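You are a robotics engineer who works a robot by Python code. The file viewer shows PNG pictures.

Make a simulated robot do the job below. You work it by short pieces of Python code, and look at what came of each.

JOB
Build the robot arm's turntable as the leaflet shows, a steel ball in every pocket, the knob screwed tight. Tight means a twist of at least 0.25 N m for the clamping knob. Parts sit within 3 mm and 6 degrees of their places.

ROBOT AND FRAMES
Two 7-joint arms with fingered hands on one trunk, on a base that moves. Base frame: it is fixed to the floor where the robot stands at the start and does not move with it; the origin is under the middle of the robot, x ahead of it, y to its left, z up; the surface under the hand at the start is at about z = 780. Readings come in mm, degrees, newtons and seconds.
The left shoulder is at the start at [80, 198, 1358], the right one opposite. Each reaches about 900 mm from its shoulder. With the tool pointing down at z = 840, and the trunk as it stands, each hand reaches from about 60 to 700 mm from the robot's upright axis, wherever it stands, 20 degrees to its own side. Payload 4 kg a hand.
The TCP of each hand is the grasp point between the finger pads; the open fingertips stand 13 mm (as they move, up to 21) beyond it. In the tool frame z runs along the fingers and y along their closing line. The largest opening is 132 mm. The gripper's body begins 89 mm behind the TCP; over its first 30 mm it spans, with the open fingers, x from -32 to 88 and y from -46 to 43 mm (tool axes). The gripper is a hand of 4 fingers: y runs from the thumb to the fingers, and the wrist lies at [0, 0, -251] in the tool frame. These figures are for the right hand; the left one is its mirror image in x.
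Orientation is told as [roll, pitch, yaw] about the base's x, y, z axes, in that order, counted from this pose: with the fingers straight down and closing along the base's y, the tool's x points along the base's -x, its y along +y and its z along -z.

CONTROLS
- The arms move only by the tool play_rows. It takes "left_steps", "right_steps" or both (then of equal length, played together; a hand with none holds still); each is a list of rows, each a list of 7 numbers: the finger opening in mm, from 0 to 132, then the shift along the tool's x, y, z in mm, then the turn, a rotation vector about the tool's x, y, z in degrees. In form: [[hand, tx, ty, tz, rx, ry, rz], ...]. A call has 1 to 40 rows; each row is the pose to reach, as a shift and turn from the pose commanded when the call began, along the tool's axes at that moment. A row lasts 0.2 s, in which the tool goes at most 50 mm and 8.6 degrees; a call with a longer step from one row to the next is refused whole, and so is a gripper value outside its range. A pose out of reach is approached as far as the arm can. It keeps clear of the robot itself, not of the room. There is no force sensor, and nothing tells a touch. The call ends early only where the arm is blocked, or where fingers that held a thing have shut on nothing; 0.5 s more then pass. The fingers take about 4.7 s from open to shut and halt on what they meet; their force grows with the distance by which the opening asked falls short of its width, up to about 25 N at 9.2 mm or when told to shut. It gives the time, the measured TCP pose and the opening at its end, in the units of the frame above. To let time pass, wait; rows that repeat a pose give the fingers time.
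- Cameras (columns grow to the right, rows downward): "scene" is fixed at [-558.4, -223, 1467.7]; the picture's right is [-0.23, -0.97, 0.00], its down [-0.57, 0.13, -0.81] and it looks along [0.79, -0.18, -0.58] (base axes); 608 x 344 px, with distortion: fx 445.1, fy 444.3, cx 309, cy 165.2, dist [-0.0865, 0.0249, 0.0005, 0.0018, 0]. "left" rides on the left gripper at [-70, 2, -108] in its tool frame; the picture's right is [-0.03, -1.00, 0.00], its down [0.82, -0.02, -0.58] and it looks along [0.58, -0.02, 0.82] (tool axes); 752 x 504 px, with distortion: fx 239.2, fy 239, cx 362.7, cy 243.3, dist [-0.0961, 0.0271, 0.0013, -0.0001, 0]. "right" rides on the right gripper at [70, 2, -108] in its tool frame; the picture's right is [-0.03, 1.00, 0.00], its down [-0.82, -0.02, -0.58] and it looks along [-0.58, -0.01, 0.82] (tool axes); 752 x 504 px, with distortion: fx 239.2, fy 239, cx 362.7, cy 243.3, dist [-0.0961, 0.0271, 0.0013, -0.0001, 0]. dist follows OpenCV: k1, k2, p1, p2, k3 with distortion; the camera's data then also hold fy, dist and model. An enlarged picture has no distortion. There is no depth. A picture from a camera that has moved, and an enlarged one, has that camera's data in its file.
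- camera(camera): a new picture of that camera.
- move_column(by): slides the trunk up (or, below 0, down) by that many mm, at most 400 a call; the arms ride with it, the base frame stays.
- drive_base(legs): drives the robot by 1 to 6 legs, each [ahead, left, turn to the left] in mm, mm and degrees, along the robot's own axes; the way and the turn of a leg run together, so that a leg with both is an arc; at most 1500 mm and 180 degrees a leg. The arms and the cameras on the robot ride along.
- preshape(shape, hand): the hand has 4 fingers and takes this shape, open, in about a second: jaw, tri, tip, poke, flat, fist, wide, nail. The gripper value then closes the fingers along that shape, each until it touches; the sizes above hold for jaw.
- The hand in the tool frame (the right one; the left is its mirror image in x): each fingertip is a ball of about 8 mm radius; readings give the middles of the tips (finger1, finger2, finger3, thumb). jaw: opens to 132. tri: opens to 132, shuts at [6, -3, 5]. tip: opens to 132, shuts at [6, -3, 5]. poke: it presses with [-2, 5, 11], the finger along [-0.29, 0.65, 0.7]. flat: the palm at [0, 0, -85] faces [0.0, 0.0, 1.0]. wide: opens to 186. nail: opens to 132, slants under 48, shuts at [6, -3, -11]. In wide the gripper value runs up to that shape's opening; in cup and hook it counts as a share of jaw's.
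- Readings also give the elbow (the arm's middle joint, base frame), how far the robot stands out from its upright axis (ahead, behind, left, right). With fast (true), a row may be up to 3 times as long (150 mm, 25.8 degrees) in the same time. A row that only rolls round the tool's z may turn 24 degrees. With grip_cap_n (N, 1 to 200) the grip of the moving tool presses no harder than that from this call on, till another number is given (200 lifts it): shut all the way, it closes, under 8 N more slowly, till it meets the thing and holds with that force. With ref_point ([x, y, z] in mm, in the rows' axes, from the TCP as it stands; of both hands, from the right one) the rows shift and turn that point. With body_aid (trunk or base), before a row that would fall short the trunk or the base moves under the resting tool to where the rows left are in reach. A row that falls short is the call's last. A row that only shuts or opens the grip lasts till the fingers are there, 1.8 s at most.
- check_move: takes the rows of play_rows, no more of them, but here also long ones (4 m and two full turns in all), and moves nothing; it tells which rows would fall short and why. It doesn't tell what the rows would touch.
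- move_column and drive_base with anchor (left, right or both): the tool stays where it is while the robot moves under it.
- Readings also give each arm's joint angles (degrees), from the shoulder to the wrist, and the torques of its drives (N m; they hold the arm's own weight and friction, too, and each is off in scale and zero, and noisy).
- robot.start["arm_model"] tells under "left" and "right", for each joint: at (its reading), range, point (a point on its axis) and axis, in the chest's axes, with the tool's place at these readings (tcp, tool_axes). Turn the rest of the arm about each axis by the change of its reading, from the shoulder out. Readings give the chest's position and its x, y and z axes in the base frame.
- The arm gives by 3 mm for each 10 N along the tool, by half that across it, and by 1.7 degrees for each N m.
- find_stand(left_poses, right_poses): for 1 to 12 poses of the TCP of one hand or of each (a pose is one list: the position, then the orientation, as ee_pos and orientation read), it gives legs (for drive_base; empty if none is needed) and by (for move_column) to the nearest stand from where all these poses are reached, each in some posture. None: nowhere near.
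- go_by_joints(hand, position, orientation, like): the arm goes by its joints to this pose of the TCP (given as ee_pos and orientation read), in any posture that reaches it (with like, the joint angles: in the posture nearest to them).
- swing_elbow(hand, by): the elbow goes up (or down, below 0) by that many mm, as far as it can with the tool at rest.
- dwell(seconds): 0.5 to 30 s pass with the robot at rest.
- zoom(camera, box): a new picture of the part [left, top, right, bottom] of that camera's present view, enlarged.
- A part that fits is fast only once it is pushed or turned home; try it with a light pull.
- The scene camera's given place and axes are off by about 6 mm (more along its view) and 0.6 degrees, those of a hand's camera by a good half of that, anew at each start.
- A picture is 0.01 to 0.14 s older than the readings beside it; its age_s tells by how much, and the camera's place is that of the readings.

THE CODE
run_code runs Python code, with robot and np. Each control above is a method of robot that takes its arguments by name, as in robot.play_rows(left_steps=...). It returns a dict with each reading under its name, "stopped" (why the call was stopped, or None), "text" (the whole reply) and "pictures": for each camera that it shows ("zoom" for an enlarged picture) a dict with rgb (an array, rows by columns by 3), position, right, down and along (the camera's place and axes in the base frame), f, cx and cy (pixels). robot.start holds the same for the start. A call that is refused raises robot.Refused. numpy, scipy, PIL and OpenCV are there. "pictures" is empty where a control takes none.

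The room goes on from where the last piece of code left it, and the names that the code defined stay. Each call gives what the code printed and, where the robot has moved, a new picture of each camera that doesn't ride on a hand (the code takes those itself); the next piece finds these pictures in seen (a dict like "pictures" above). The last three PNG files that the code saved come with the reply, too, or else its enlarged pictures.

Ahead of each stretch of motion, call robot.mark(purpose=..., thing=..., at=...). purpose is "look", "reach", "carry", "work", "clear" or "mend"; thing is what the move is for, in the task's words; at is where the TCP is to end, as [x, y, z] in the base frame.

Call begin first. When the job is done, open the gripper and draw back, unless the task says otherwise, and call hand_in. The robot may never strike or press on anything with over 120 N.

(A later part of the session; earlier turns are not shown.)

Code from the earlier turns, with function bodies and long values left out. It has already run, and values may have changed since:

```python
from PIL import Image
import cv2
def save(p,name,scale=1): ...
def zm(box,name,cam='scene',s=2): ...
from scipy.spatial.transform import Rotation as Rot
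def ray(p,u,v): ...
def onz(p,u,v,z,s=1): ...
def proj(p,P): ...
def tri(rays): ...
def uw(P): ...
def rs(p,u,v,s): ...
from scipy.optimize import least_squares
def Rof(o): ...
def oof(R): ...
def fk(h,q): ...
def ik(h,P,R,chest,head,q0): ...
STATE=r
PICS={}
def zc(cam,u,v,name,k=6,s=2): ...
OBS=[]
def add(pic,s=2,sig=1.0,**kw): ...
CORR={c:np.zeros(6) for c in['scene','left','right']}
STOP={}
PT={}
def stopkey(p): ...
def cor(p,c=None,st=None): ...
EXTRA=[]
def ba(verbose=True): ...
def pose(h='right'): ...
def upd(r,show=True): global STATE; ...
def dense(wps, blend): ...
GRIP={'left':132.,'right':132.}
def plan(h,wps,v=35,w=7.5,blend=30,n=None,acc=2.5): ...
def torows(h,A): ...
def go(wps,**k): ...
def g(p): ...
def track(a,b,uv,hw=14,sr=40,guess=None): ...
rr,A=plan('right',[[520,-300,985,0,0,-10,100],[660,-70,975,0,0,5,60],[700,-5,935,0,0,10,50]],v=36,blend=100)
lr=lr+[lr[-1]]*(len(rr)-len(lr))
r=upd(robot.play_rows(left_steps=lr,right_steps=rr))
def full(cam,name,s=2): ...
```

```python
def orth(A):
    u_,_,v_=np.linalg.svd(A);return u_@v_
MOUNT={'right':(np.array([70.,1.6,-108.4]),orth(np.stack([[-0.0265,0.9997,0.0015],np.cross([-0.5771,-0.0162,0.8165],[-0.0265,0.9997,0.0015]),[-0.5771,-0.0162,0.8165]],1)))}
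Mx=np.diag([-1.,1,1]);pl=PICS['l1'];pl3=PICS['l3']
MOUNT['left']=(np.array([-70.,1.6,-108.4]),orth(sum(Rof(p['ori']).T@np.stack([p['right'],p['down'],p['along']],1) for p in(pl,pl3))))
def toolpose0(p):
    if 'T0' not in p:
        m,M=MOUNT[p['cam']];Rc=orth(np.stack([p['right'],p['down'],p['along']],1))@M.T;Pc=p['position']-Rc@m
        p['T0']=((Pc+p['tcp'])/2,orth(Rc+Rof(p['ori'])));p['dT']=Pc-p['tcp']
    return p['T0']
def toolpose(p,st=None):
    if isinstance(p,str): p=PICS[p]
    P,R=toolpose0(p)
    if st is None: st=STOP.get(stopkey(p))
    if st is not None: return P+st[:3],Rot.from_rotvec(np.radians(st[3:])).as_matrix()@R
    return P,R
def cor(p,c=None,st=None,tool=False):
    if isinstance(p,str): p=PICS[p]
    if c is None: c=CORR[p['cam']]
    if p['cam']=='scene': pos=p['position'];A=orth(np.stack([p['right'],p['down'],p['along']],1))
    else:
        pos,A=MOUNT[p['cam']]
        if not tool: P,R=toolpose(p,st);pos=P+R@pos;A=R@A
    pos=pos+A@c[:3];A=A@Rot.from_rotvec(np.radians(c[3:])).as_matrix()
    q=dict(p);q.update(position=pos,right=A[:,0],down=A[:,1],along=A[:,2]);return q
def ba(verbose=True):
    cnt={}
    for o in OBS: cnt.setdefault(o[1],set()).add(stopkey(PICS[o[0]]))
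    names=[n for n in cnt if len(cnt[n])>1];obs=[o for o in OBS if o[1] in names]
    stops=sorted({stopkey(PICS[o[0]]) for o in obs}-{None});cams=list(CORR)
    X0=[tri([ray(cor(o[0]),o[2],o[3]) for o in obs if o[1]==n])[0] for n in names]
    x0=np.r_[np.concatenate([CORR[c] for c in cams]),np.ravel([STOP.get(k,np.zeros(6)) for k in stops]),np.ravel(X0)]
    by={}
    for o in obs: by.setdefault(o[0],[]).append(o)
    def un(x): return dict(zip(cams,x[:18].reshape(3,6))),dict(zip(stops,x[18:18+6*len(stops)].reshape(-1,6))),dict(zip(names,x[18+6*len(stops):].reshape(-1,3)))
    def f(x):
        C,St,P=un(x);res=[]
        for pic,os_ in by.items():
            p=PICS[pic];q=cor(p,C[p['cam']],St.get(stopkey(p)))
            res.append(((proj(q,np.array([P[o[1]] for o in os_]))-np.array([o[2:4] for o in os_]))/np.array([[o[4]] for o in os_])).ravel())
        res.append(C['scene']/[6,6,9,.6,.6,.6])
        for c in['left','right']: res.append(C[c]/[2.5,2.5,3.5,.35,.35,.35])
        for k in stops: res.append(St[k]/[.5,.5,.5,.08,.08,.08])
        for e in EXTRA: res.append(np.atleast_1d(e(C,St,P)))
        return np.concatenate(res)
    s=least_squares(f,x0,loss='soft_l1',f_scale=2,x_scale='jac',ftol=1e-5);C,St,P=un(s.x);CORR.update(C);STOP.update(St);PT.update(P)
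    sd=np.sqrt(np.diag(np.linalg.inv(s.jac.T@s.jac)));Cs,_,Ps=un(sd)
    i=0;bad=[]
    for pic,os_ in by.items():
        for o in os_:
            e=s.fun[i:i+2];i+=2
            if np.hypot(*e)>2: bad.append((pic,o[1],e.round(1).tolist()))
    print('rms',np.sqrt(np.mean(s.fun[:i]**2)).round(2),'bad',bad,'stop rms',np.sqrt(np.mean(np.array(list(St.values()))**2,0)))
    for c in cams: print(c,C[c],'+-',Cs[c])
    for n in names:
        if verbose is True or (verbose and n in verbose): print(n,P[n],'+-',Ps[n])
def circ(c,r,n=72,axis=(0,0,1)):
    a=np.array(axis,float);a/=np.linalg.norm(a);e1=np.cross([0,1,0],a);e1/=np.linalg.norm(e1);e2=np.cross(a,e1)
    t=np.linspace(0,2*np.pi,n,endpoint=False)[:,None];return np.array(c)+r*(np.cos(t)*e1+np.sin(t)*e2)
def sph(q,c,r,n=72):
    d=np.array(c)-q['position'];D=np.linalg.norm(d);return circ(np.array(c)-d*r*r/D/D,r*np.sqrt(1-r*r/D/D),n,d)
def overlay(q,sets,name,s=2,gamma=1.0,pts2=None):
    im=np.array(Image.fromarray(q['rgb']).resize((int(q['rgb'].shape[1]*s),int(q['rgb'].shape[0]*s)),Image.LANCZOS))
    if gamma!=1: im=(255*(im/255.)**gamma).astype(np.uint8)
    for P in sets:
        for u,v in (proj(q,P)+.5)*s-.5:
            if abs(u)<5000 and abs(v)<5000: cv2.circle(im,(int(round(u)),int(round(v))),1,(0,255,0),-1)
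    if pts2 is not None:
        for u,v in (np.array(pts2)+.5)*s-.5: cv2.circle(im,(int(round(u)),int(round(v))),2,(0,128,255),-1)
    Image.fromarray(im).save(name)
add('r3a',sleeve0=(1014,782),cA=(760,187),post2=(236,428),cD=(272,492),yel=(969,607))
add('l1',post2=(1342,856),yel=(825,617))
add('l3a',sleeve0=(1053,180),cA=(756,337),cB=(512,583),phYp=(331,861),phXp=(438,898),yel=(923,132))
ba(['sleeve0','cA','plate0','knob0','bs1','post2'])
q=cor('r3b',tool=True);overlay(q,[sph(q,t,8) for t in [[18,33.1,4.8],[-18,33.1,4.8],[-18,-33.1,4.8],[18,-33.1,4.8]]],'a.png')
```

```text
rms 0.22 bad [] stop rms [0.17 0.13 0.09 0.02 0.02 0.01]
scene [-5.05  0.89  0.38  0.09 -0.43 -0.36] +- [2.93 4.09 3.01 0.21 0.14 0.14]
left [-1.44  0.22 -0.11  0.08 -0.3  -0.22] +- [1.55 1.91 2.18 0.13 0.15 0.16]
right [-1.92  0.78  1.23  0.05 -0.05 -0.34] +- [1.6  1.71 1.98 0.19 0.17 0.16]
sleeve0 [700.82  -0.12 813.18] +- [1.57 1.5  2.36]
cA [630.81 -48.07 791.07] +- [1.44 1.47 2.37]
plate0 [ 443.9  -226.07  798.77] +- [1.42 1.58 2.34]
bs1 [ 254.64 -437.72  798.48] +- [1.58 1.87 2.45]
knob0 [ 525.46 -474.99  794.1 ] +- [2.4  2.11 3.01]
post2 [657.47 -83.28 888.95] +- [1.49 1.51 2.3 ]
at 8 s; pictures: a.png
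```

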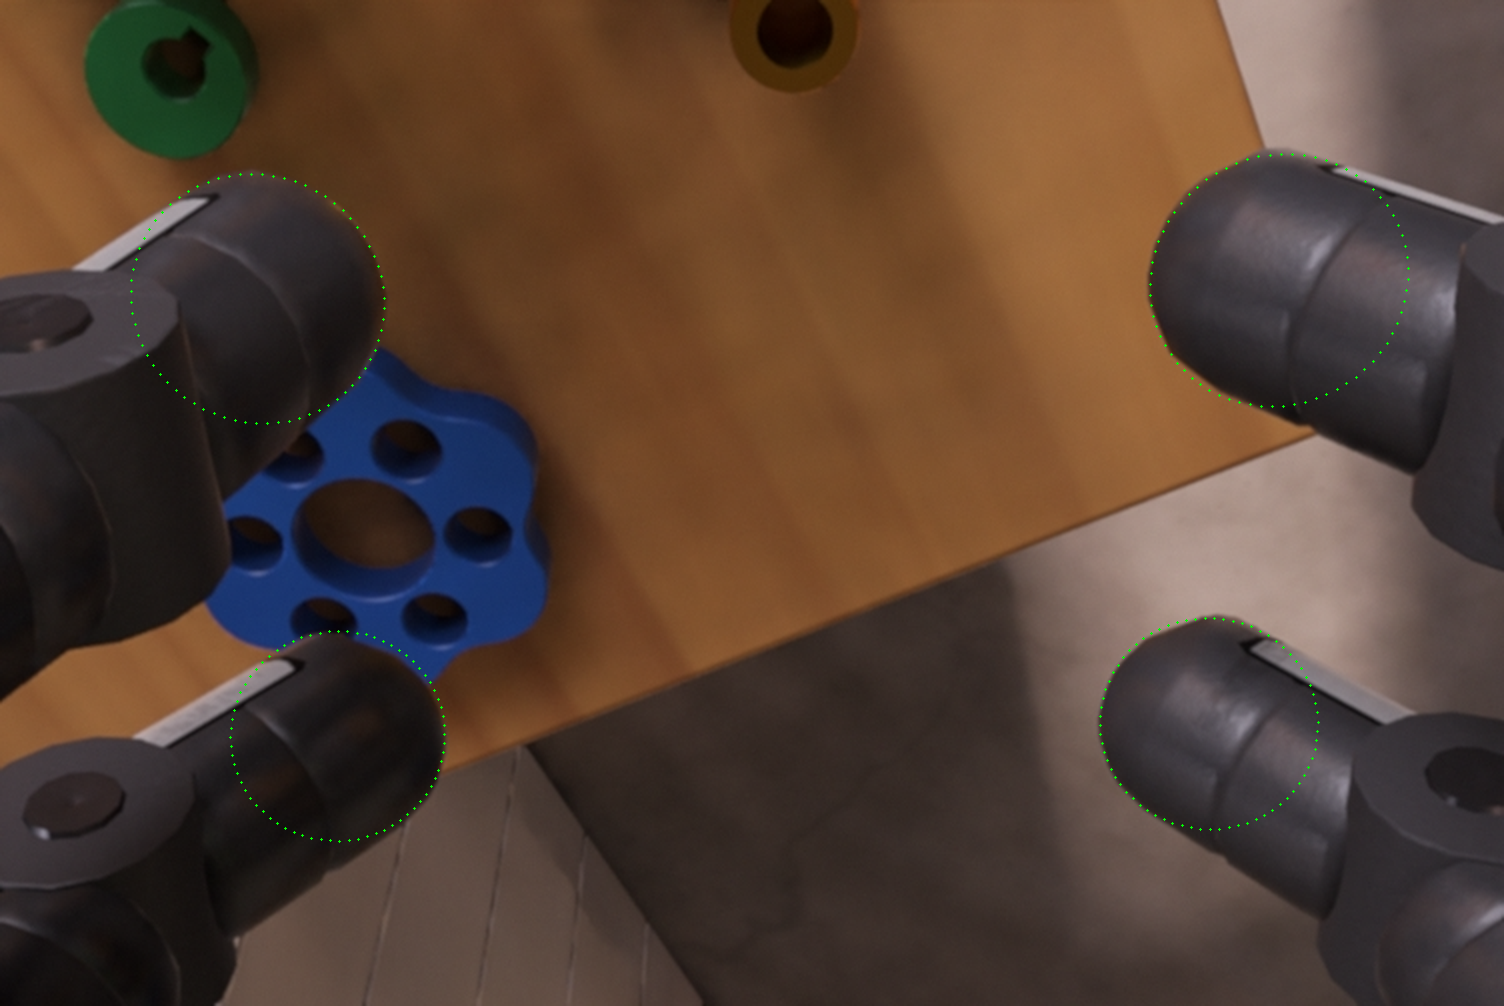

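```python
TIP3=np.array([[18,33.1,4.8],[-18,33.1,4.8],[-18,-33.1,4.8],[18,-33.1,4.8]])
TIPUV=proj(cor('r3b',tool=True),TIP3)+np.array([[-1,-4],[-1,-2],[0,1],[0,0]])/2
EXTRA[:]=[lambda C,St,P:((proj(cor('r3b',C['right'],tool=True),TIP3)-TIPUV)/1.5).ravel(),
          lambda C,St,P:np.array([P['cA'][2]-P['cB'][2],P['cA'][2]-P['cC'][2],P['lk1'][2]-P['lk2'][2],P['red1'][2]-P['red2'][2]])/0.1]
upd(robot.move_column(by=-70))
def look(P,name,k=6,cam='right',s=2):
    p=full(cam,'_tmp',0);u,v=proj(cor(p),np.array(P,float))[0];return zc(cam,u,v,name,k,s)
look([692,-5,800],'r4',3.5)
for n,(u,v) in dict(a=(514,495),b=(656,515),c=(541,497),d=(628,512)).items(): print(n,onz(cor('l1'),u,v,PT['sleeve0'][2],2)-PT['sleeve0'])
c=PT['sleeve0']
overlay(cor('r4'),[circ(c,7),circ(c,4.3),circ(c-[0,0,36],7)],'a.png',gamma=.7)
overlay(cor('l1'),[circ(c,7),circ(c,4.3),circ(c-[0,0,36],7)],'b.png',gamma=.7)
```

```text
t 9.1 stopped None pos [700.4, -5.2, 866.1] ori [0.1, -0.1, 10.1] grip 50.5 
 tips [[17.3, 32.4, 4.8], [-17.6, 33.2, 4.7], [-18.2, -33.2, 4.6], [18.1, -32.9, 4.7]] 
 q [-29.2, 29.5, 22.2, 54.1, 130.6, 133.6, 41.6] tau [-0.2, 17.56, 10.67, 5.82, -0.16, -0.25, 0.04] chest z 1292.8
a [3.12 6.81 0.  ]
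b [-3.12 -7.12  0.  ]
c [2.09 4.07 0.  ]
d [-1.97 -4.32  0.  ]
at 9 s; pictures: scene, r4.png, a.png, b.png
```

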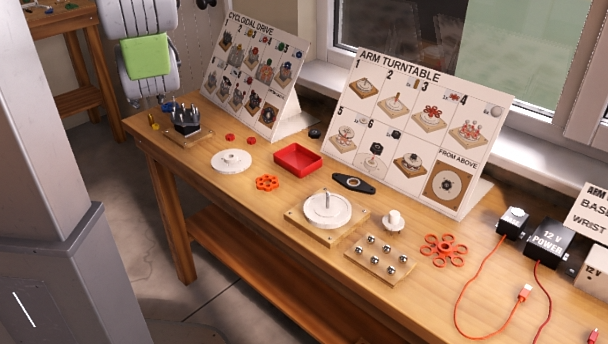

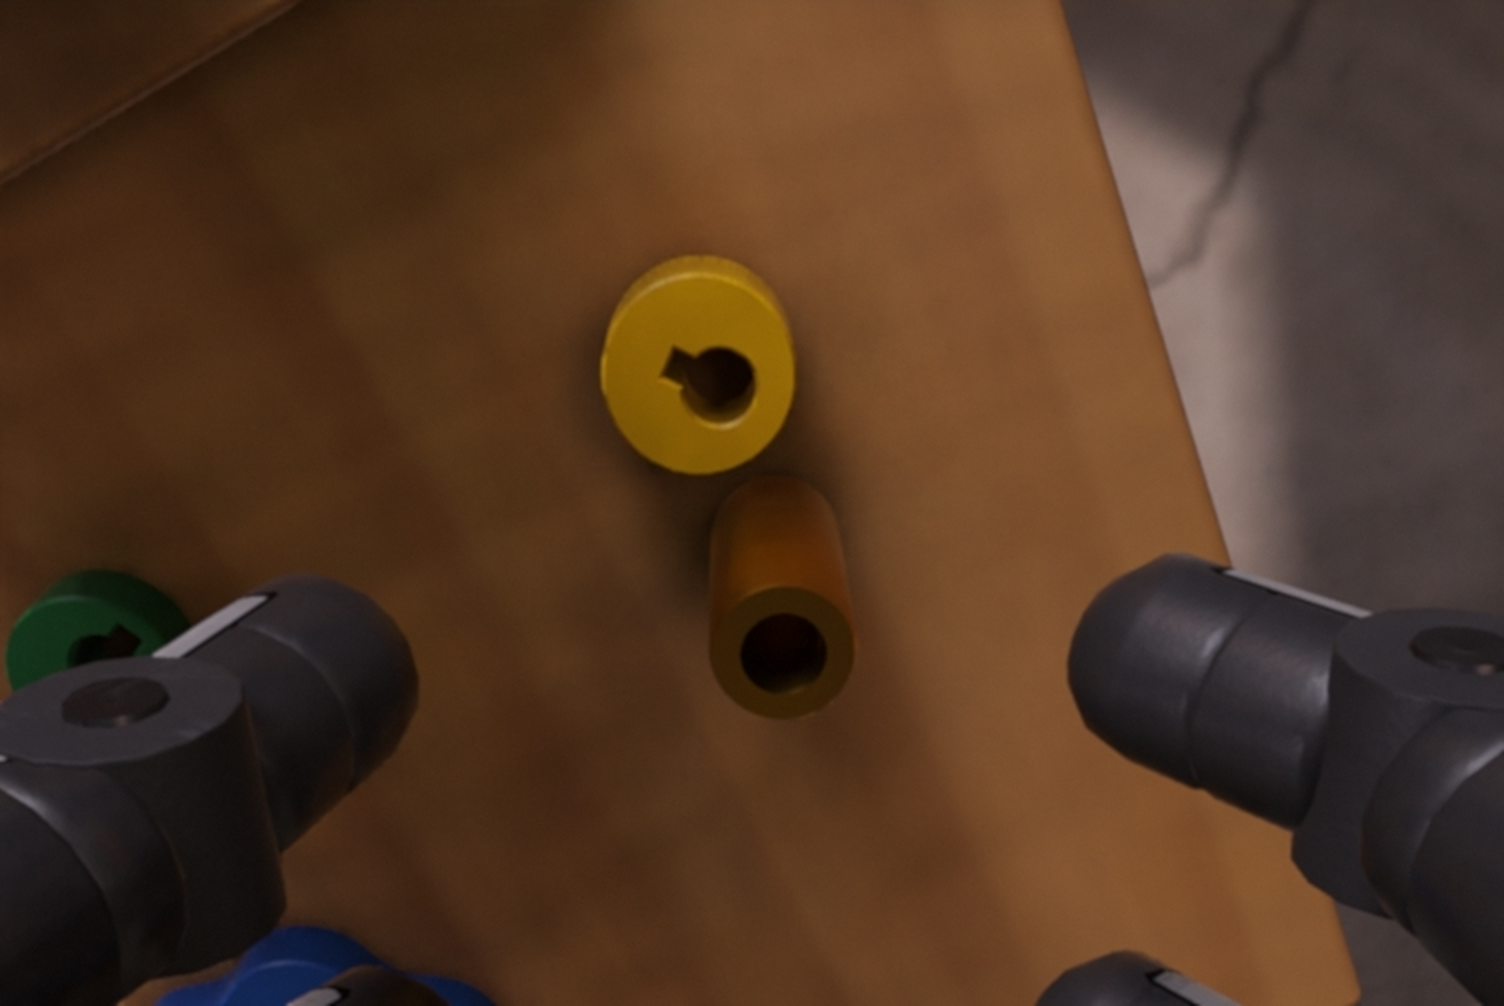

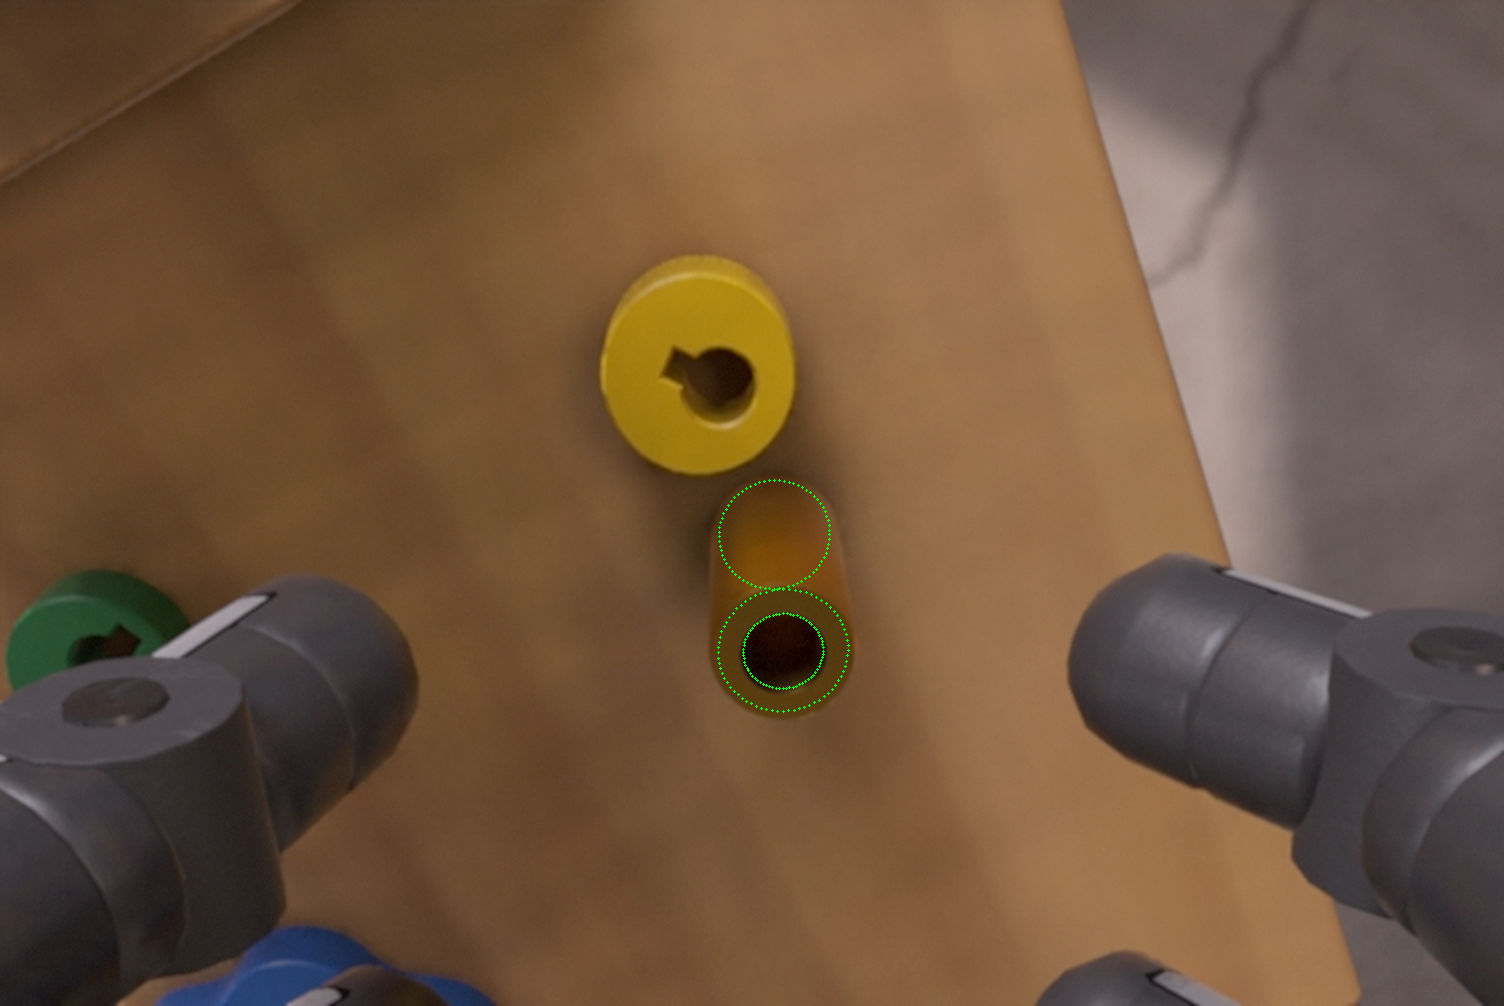

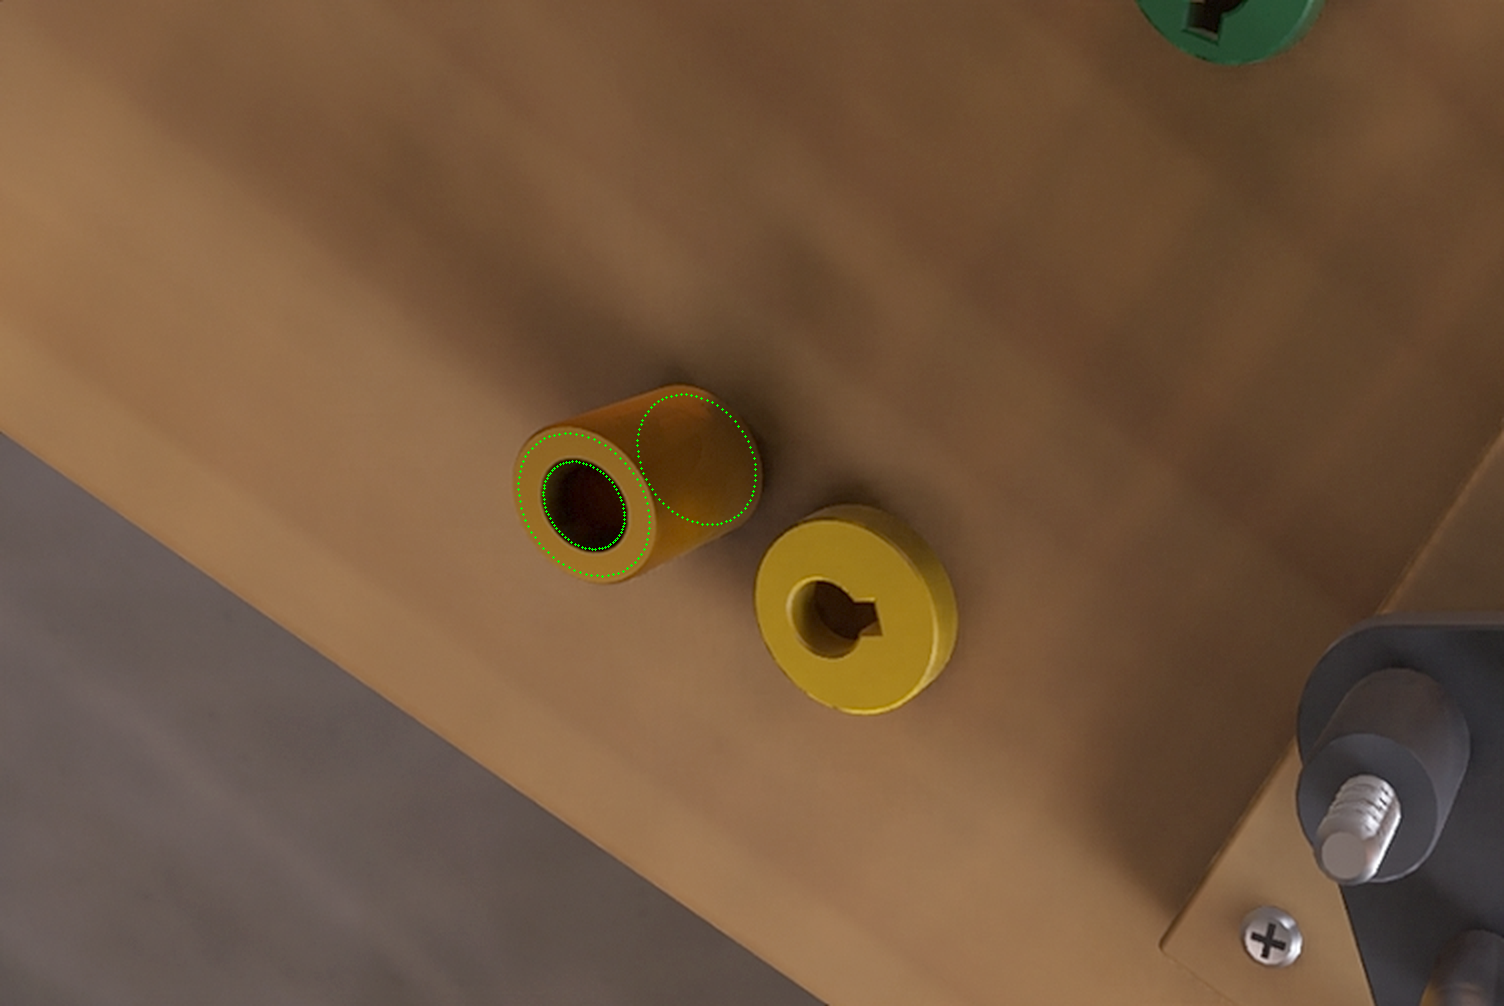

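```python
add('r4',sleeve0=(783,653),yel=(719,387))
ba(['sleeve0','cA','plate0','knob0','bs1'])
LAST=[None]
def pose(h='right'):
    p=full(h,'_tmp',0);return toolpose(p)
def plan(h,wps,v=35,w=7.5,blend=30,n=None,acc=2.5):
    P,R=pose(h);o=list(oof(R));o[2]+=360*round((wps[0][5]-o[2])/360)
    D=dense([list(P)+o+[GRIP[h]]]+[list(x) for x in wps],blend)
    ds=np.maximum(np.linalg.norm(np.diff(D[:,:3],axis=0),axis=1)/v,np.linalg.norm(np.diff(D[:,3:6],axis=0),axis=1)/w)+1e-9
    s=np.r_[0,np.cumsum(ds)]
    def prof(n):
        k=np.arange(n)+.5;return np.minimum(1,np.minimum(k,n-k)/acc)
    if n is None:
        n=1
        while prof(n).sum()<s[-1]: n+=1
    ss=np.cumsum(prof(n));ss*=s[-1]/ss[-1]
    A=np.stack([np.interp(ss,s,D[:,j]) for j in range(7)],1)
    return torows(h,A),A
def tcp_for(X,o,pt): return np.array(X,float)-Rof(o)@np.array(pt,float)
c=PT['sleeve0'];t=tcp_for(c-[0,0,9],[0,0,10],[18,0,5]);print(t)
robot.mark(purpose='reach',thing='brass sleeve',at=t.tolist())
go([[t[0],t[1],t[2]+25,0,0,10,30],[*t,0,0,10,28]],v=14,blend=15)
look(c-[0,0,9],'r5',4)
q=cor('r5');P,R=toolpose('r5')
overlay(q,[circ(c,7.7),circ(c,4.6),circ(c-[0,0,36],7.7)]+[sph(q,P+R@t_,8) for t_ in q['tips']],'r5.png',gamma=.7);print(R.T@(c-P))
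```

```text
rms 0.23 bad [] stop rms [0.18 0.13 0.09 0.02 0.02 0.01]
scene [-5.12  0.02  0.16  0.04 -0.44 -0.29] +- [2.51 3.7  2.52 0.19 0.12 0.12]
left [-1.54  0.49 -0.21  0.08 -0.3  -0.23] +- [1.07 1.05 0.89 0.12 0.14 0.11]
right [-2.    1.02  1.19  0.12 -0.02 -0.25] +- [0.38 0.39 0.37 0.16 0.15 0.11]
sleeve0 [700.72   0.02 813.65] +- [0.6  0.45 1.01]
cA [630.74 -47.84 791.58] +- [0.54 0.47 1.  ]
plate0 [ 443.86 -225.76  799.01] +- [0.71 0.64 1.03]
bs1 [ 254.48 -437.28  798.53] +- [0.78 0.84 1.21]
knob0 [ 525.22 -474.7   793.98] +- [1.75 1.13 1.94]
[718.45   3.14 809.65]
t 10.9 stopped None pos [724.0, 4.5, 821.8] ori [0.2, -1.5, 9.9] grip 28.0 
 tips [[17.9, 21.4, 5.2], [-17.9, 9.9, -0.9], [-17.8, -22.2, 4.9], [18.1, -22.7, 4.7]] 
 q [-29.4, 38.1, 10.5, 47.5, 141.5, 116.2, 52.6] tau [-1.65, 5.79, 1.56, -0.53, 0.25, -0.05, -0.06] chest z 1293.5
[23.67  0.53  7.88]
at 11 s; pictures: scene, r5.png
```

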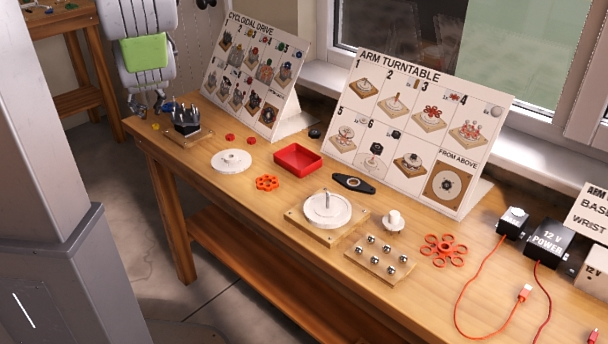

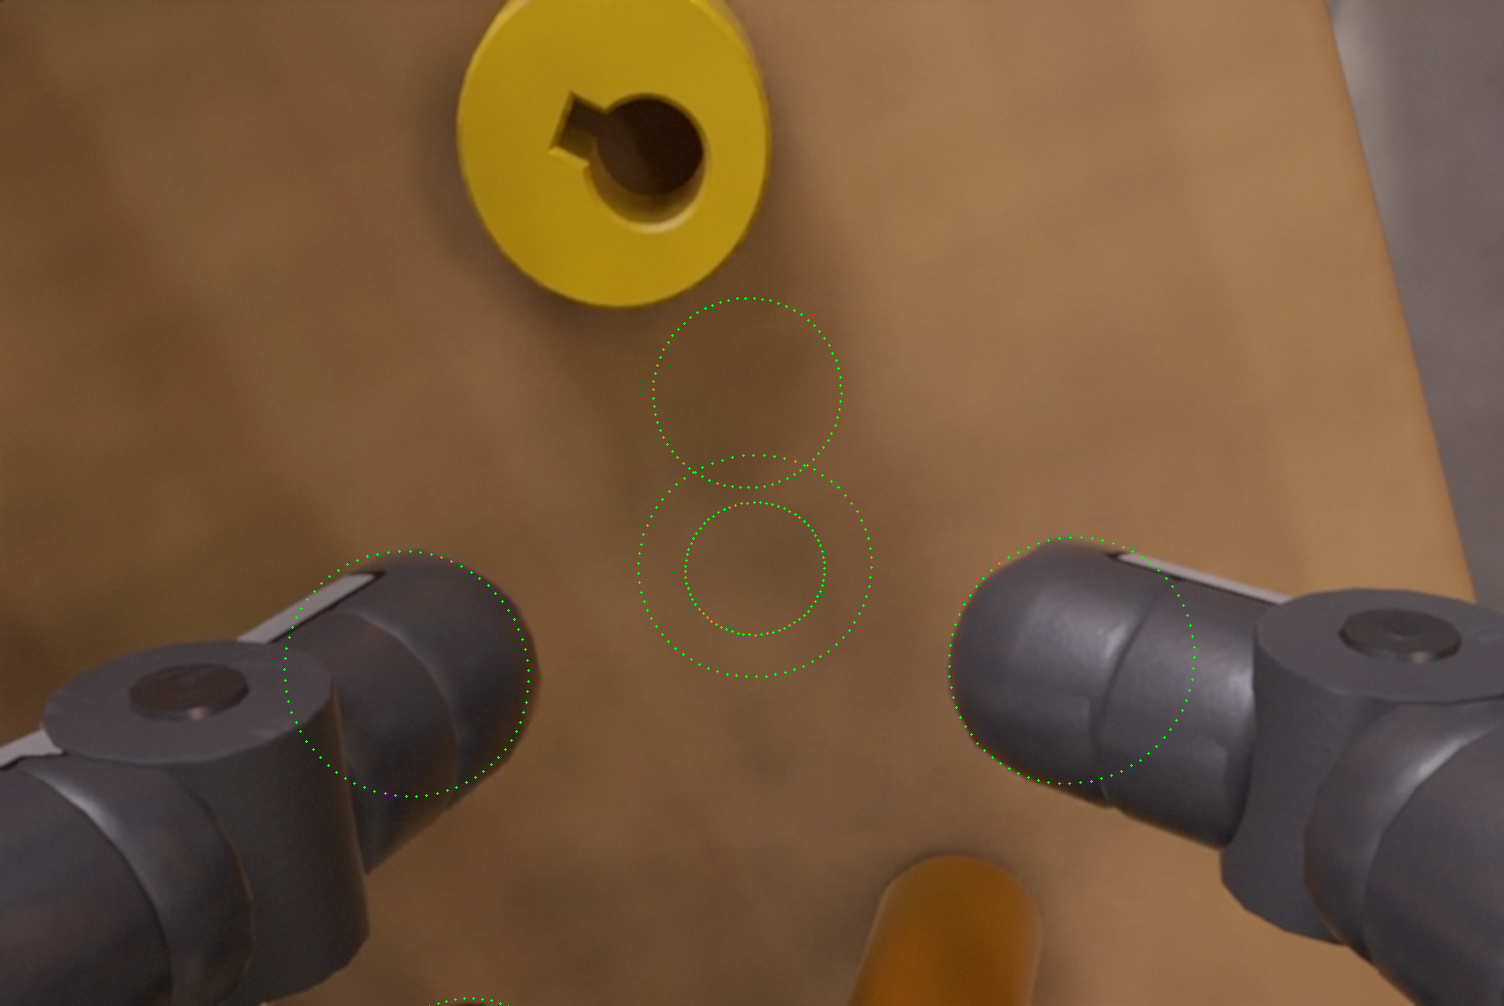

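```python
full('right','r5f');zc('right',385,255,'r5b',5);zc('scene',145,112,'s5',6);
```

```text
at 11 s; pictures: r5f.png, r5b.png, s5.png
```

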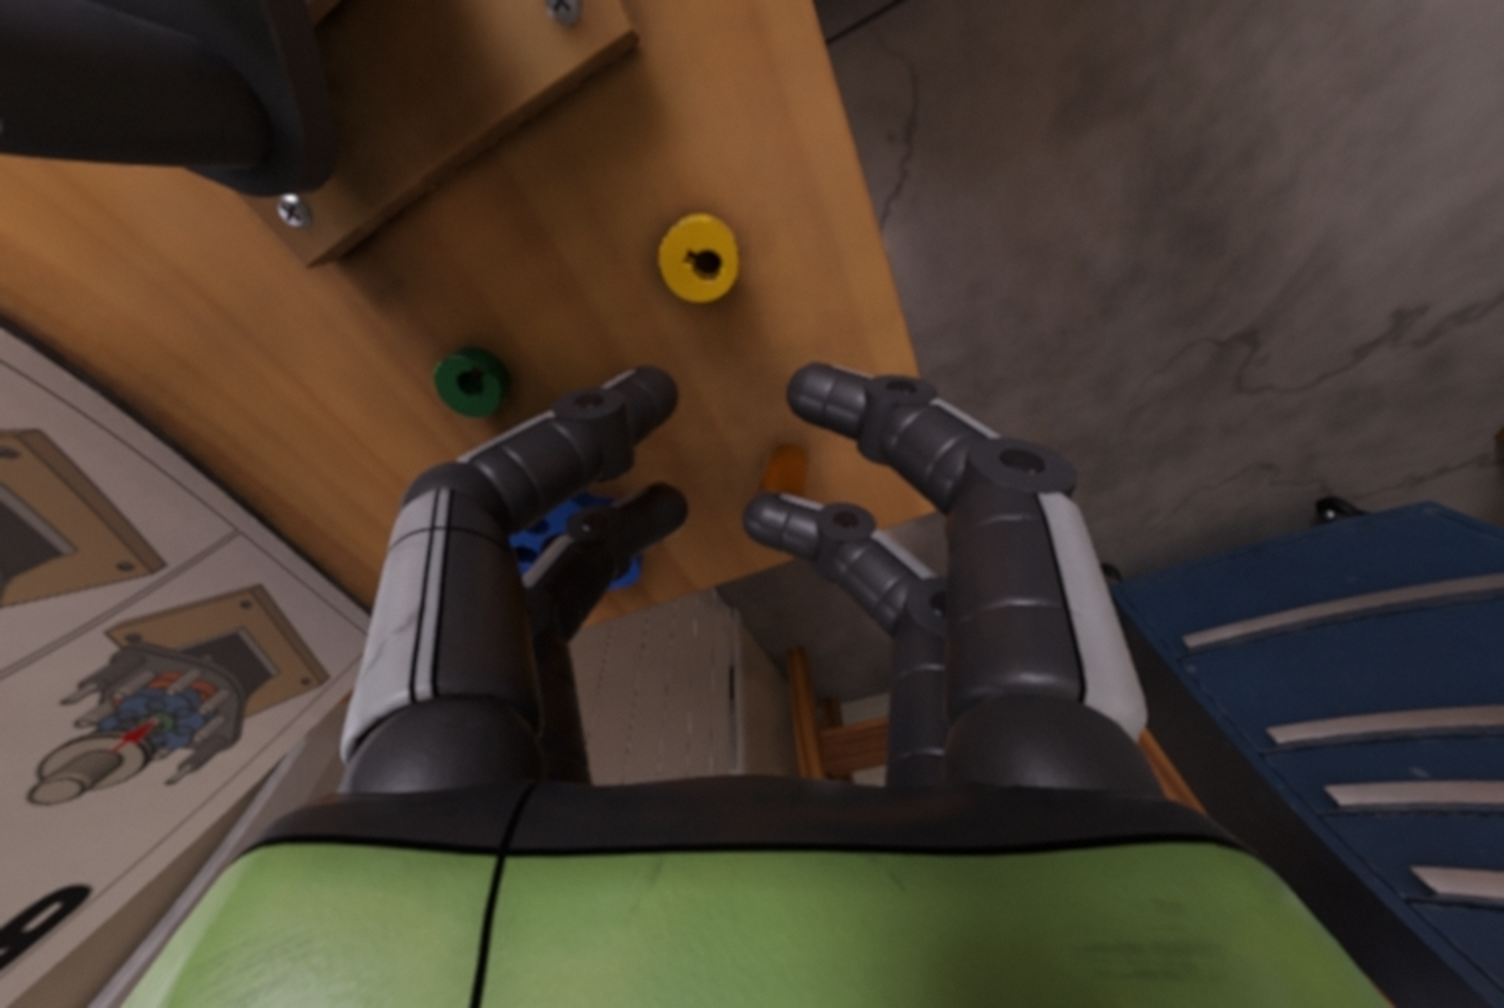

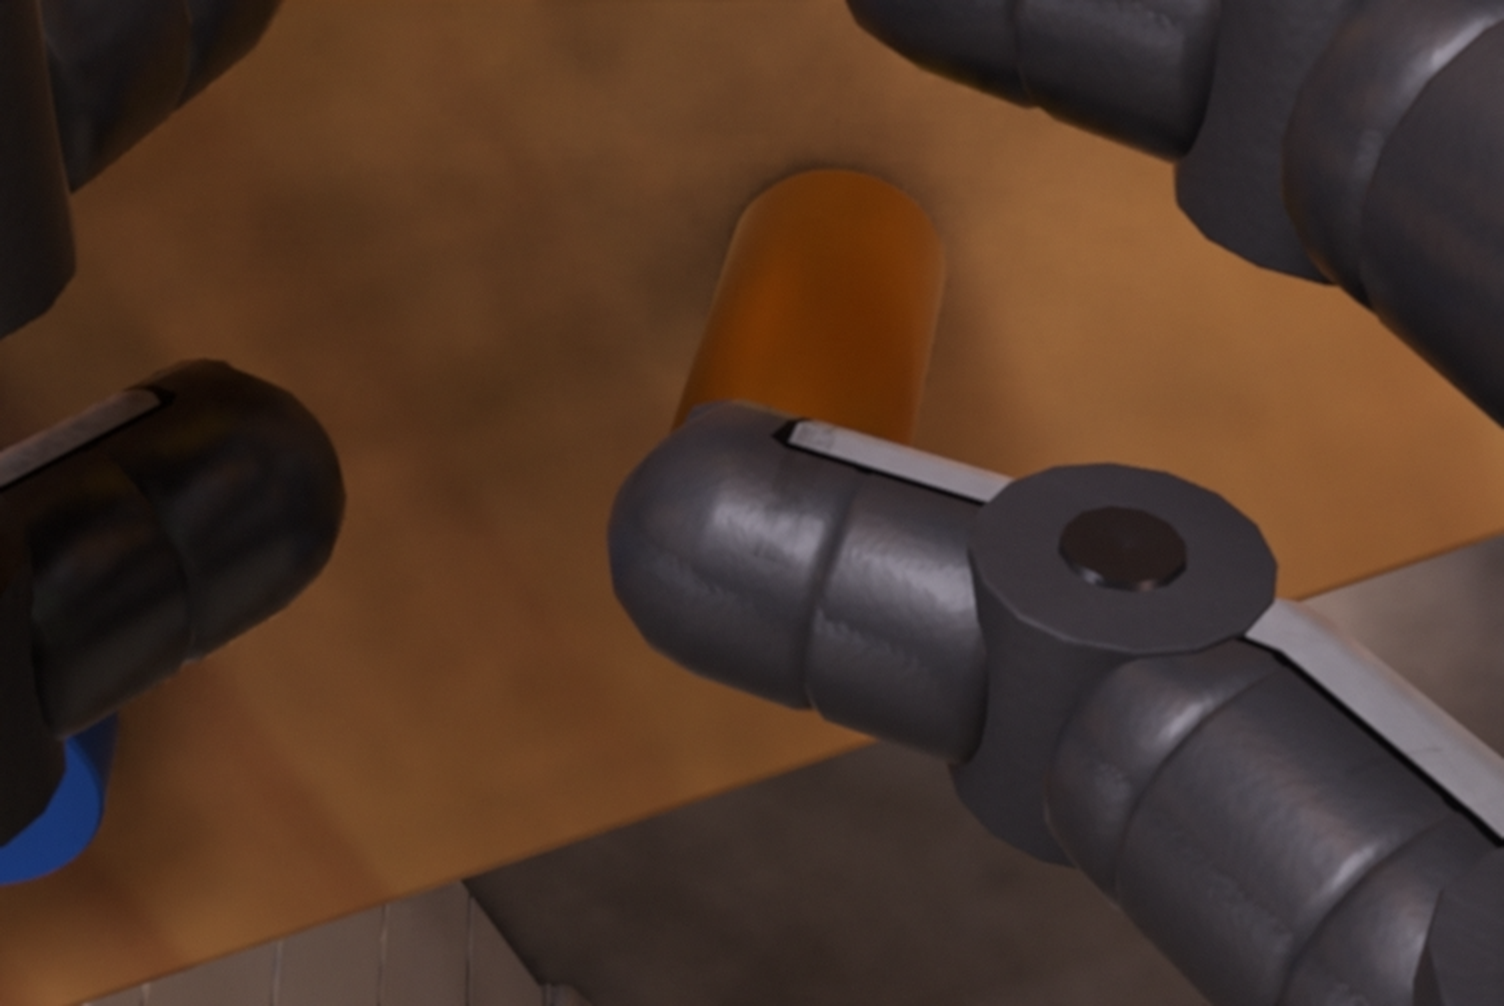

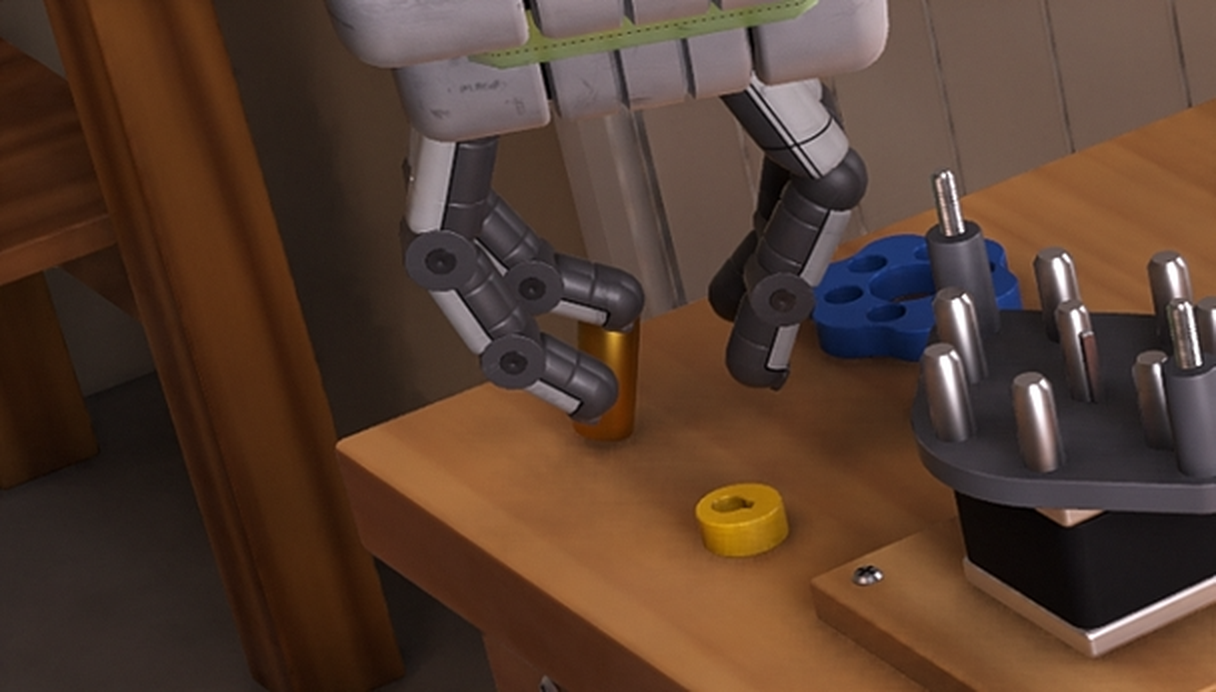

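```python
robot.mark(purpose='mend',thing='brass sleeve',at=[718.5,3.1,843.6])
zs=[2,5,8,10,12,14,16,18,20,23,28,34]
upd(robot.play_rows(right_steps=[[28,0,0,-z,0,0,0] for z in zs]))
look([725,15,795],'r6',3.3);zc('scene',145,112,'s6',6);look([730,15,800],'l6',6,'left');
```

```text
t 13.8 stopped None pos [719.3, 3.4, 843.0] ori [0.0, 0.0, 9.9] grip 28.5 
 tips [[17.9, 21.4, 5.2], [-17.8, 23.9, 6.2], [-17.8, -22.2, 4.9], [18.1, -22.7, 4.7]] 
 q [-29.6, 36.6, 14.5, 48.7, 136.8, 123.8, 48.2] tau [-0.09, 18.02, 10.62, 5.84, -0.23, -0.06, -0.08] chest z 1292.9
at 14 s; pictures: scene, r6.png, s6.png, l6.png
```

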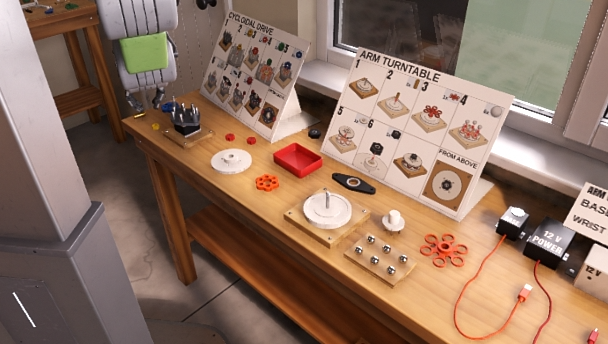

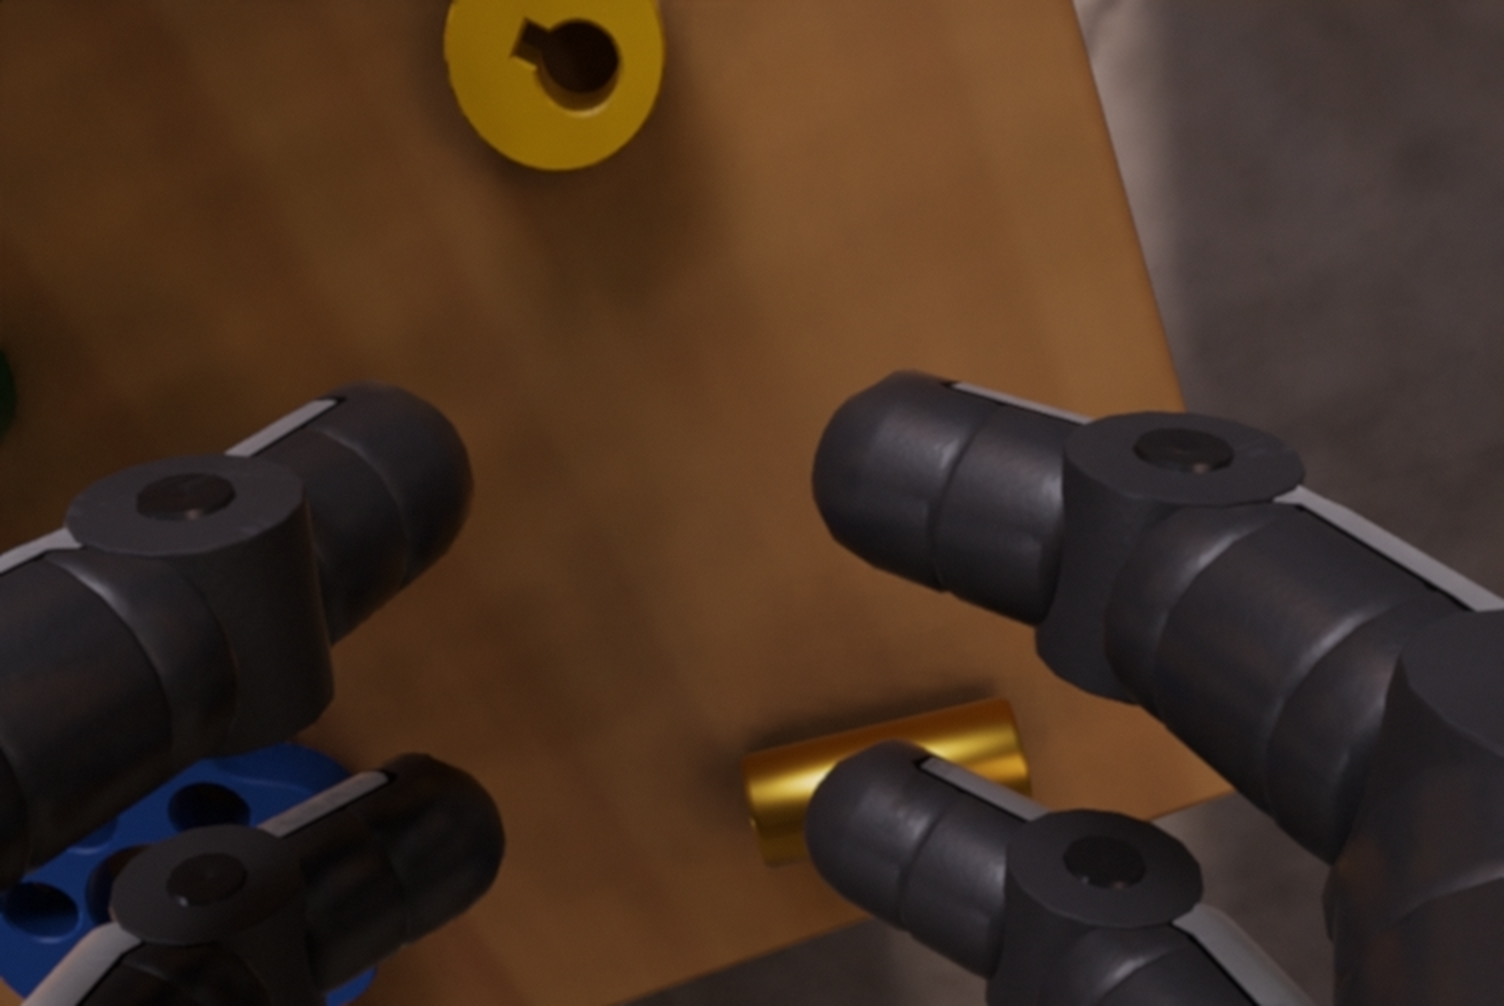

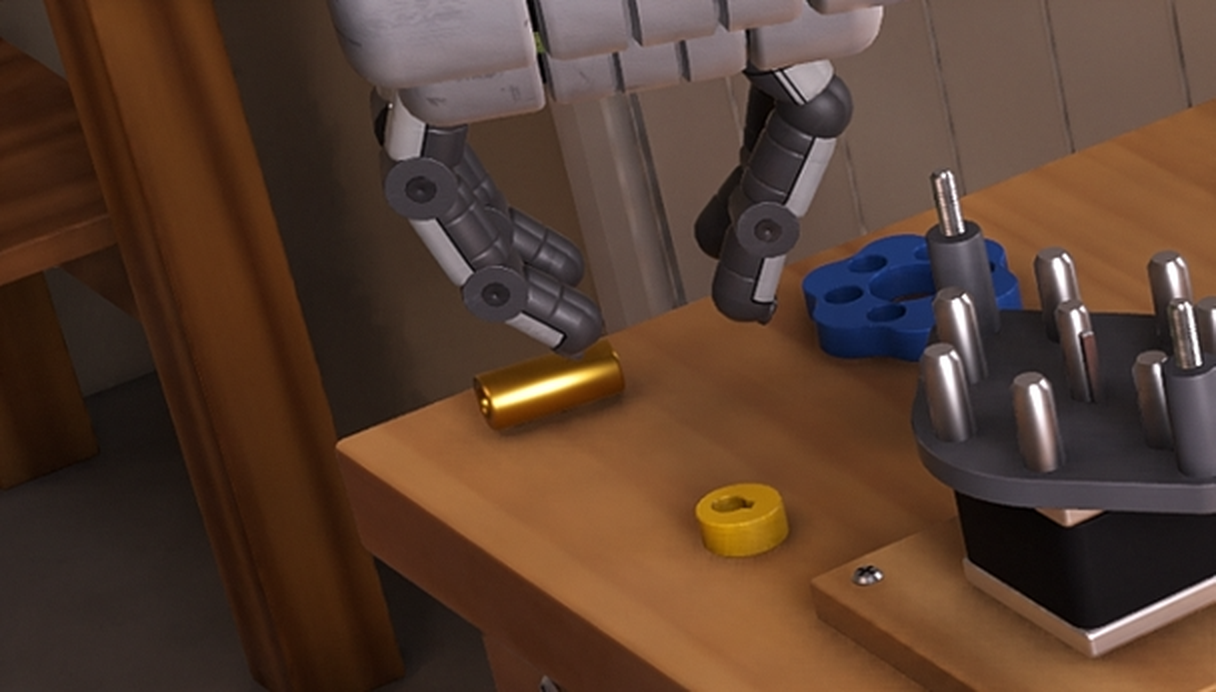

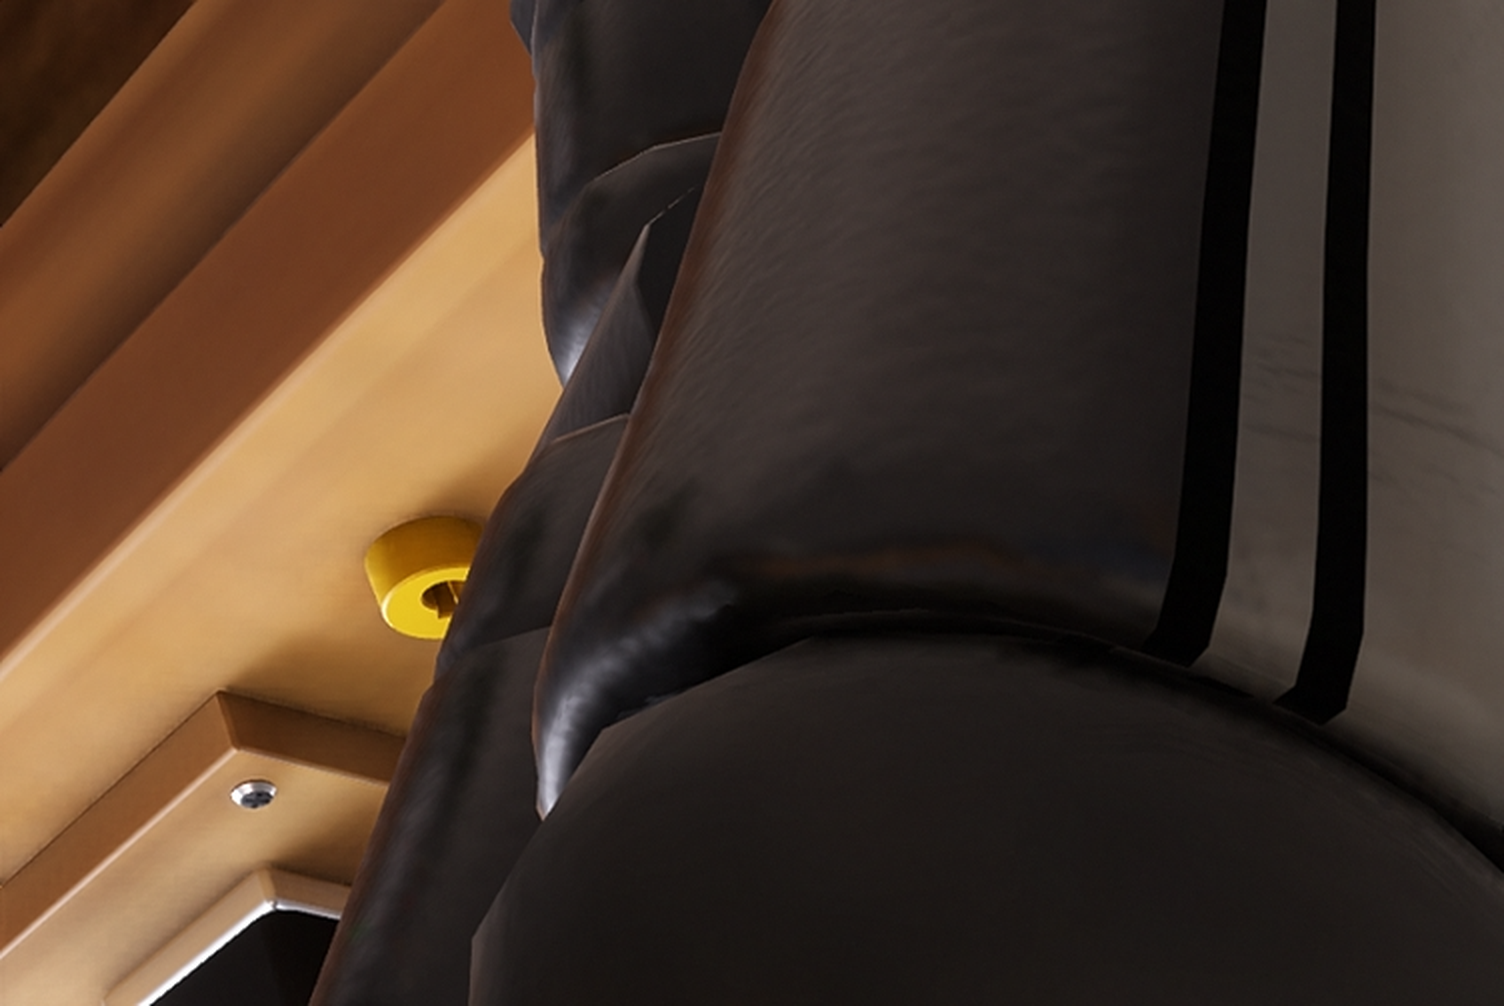

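```python
look([725,15,795],'r7',3.3);zc('scene',145,112,'s7',6)
print(np.abs(g(PICS['r7'])-g(PICS['r6']))[340:440,360:530].mean())
ZT=777.6
q=cor('r7');s=cor('s7')
print('ends r',onz(q,752,810,ZT+8,2),onz(q,1022,750,ZT+8,2),'ends s',onz(s,484,405,ZT+8,2),onz(s,617,365,ZT+8,2))
print('corner',onz(s,338,442,ZT,2),'edge',onz(s,690,302,ZT,2),onz(q,1232,792,ZT,2),onz(q,620,1000,ZT,2))
```

```text
5.516
ends r [772.28  26.44 785.6 ] [756.88  60.2  785.6 ] ends s [754.88  59.97 785.6 ] [770.52  26.2  785.6 ]
corner [757.36 100.19 777.6 ] edge [820.42  11.6  777.6 ] [764.34  95.47 777.6 ] [818.26  14.97 777.6 ]
at 14 s; pictures: r7.png, s7.png
```

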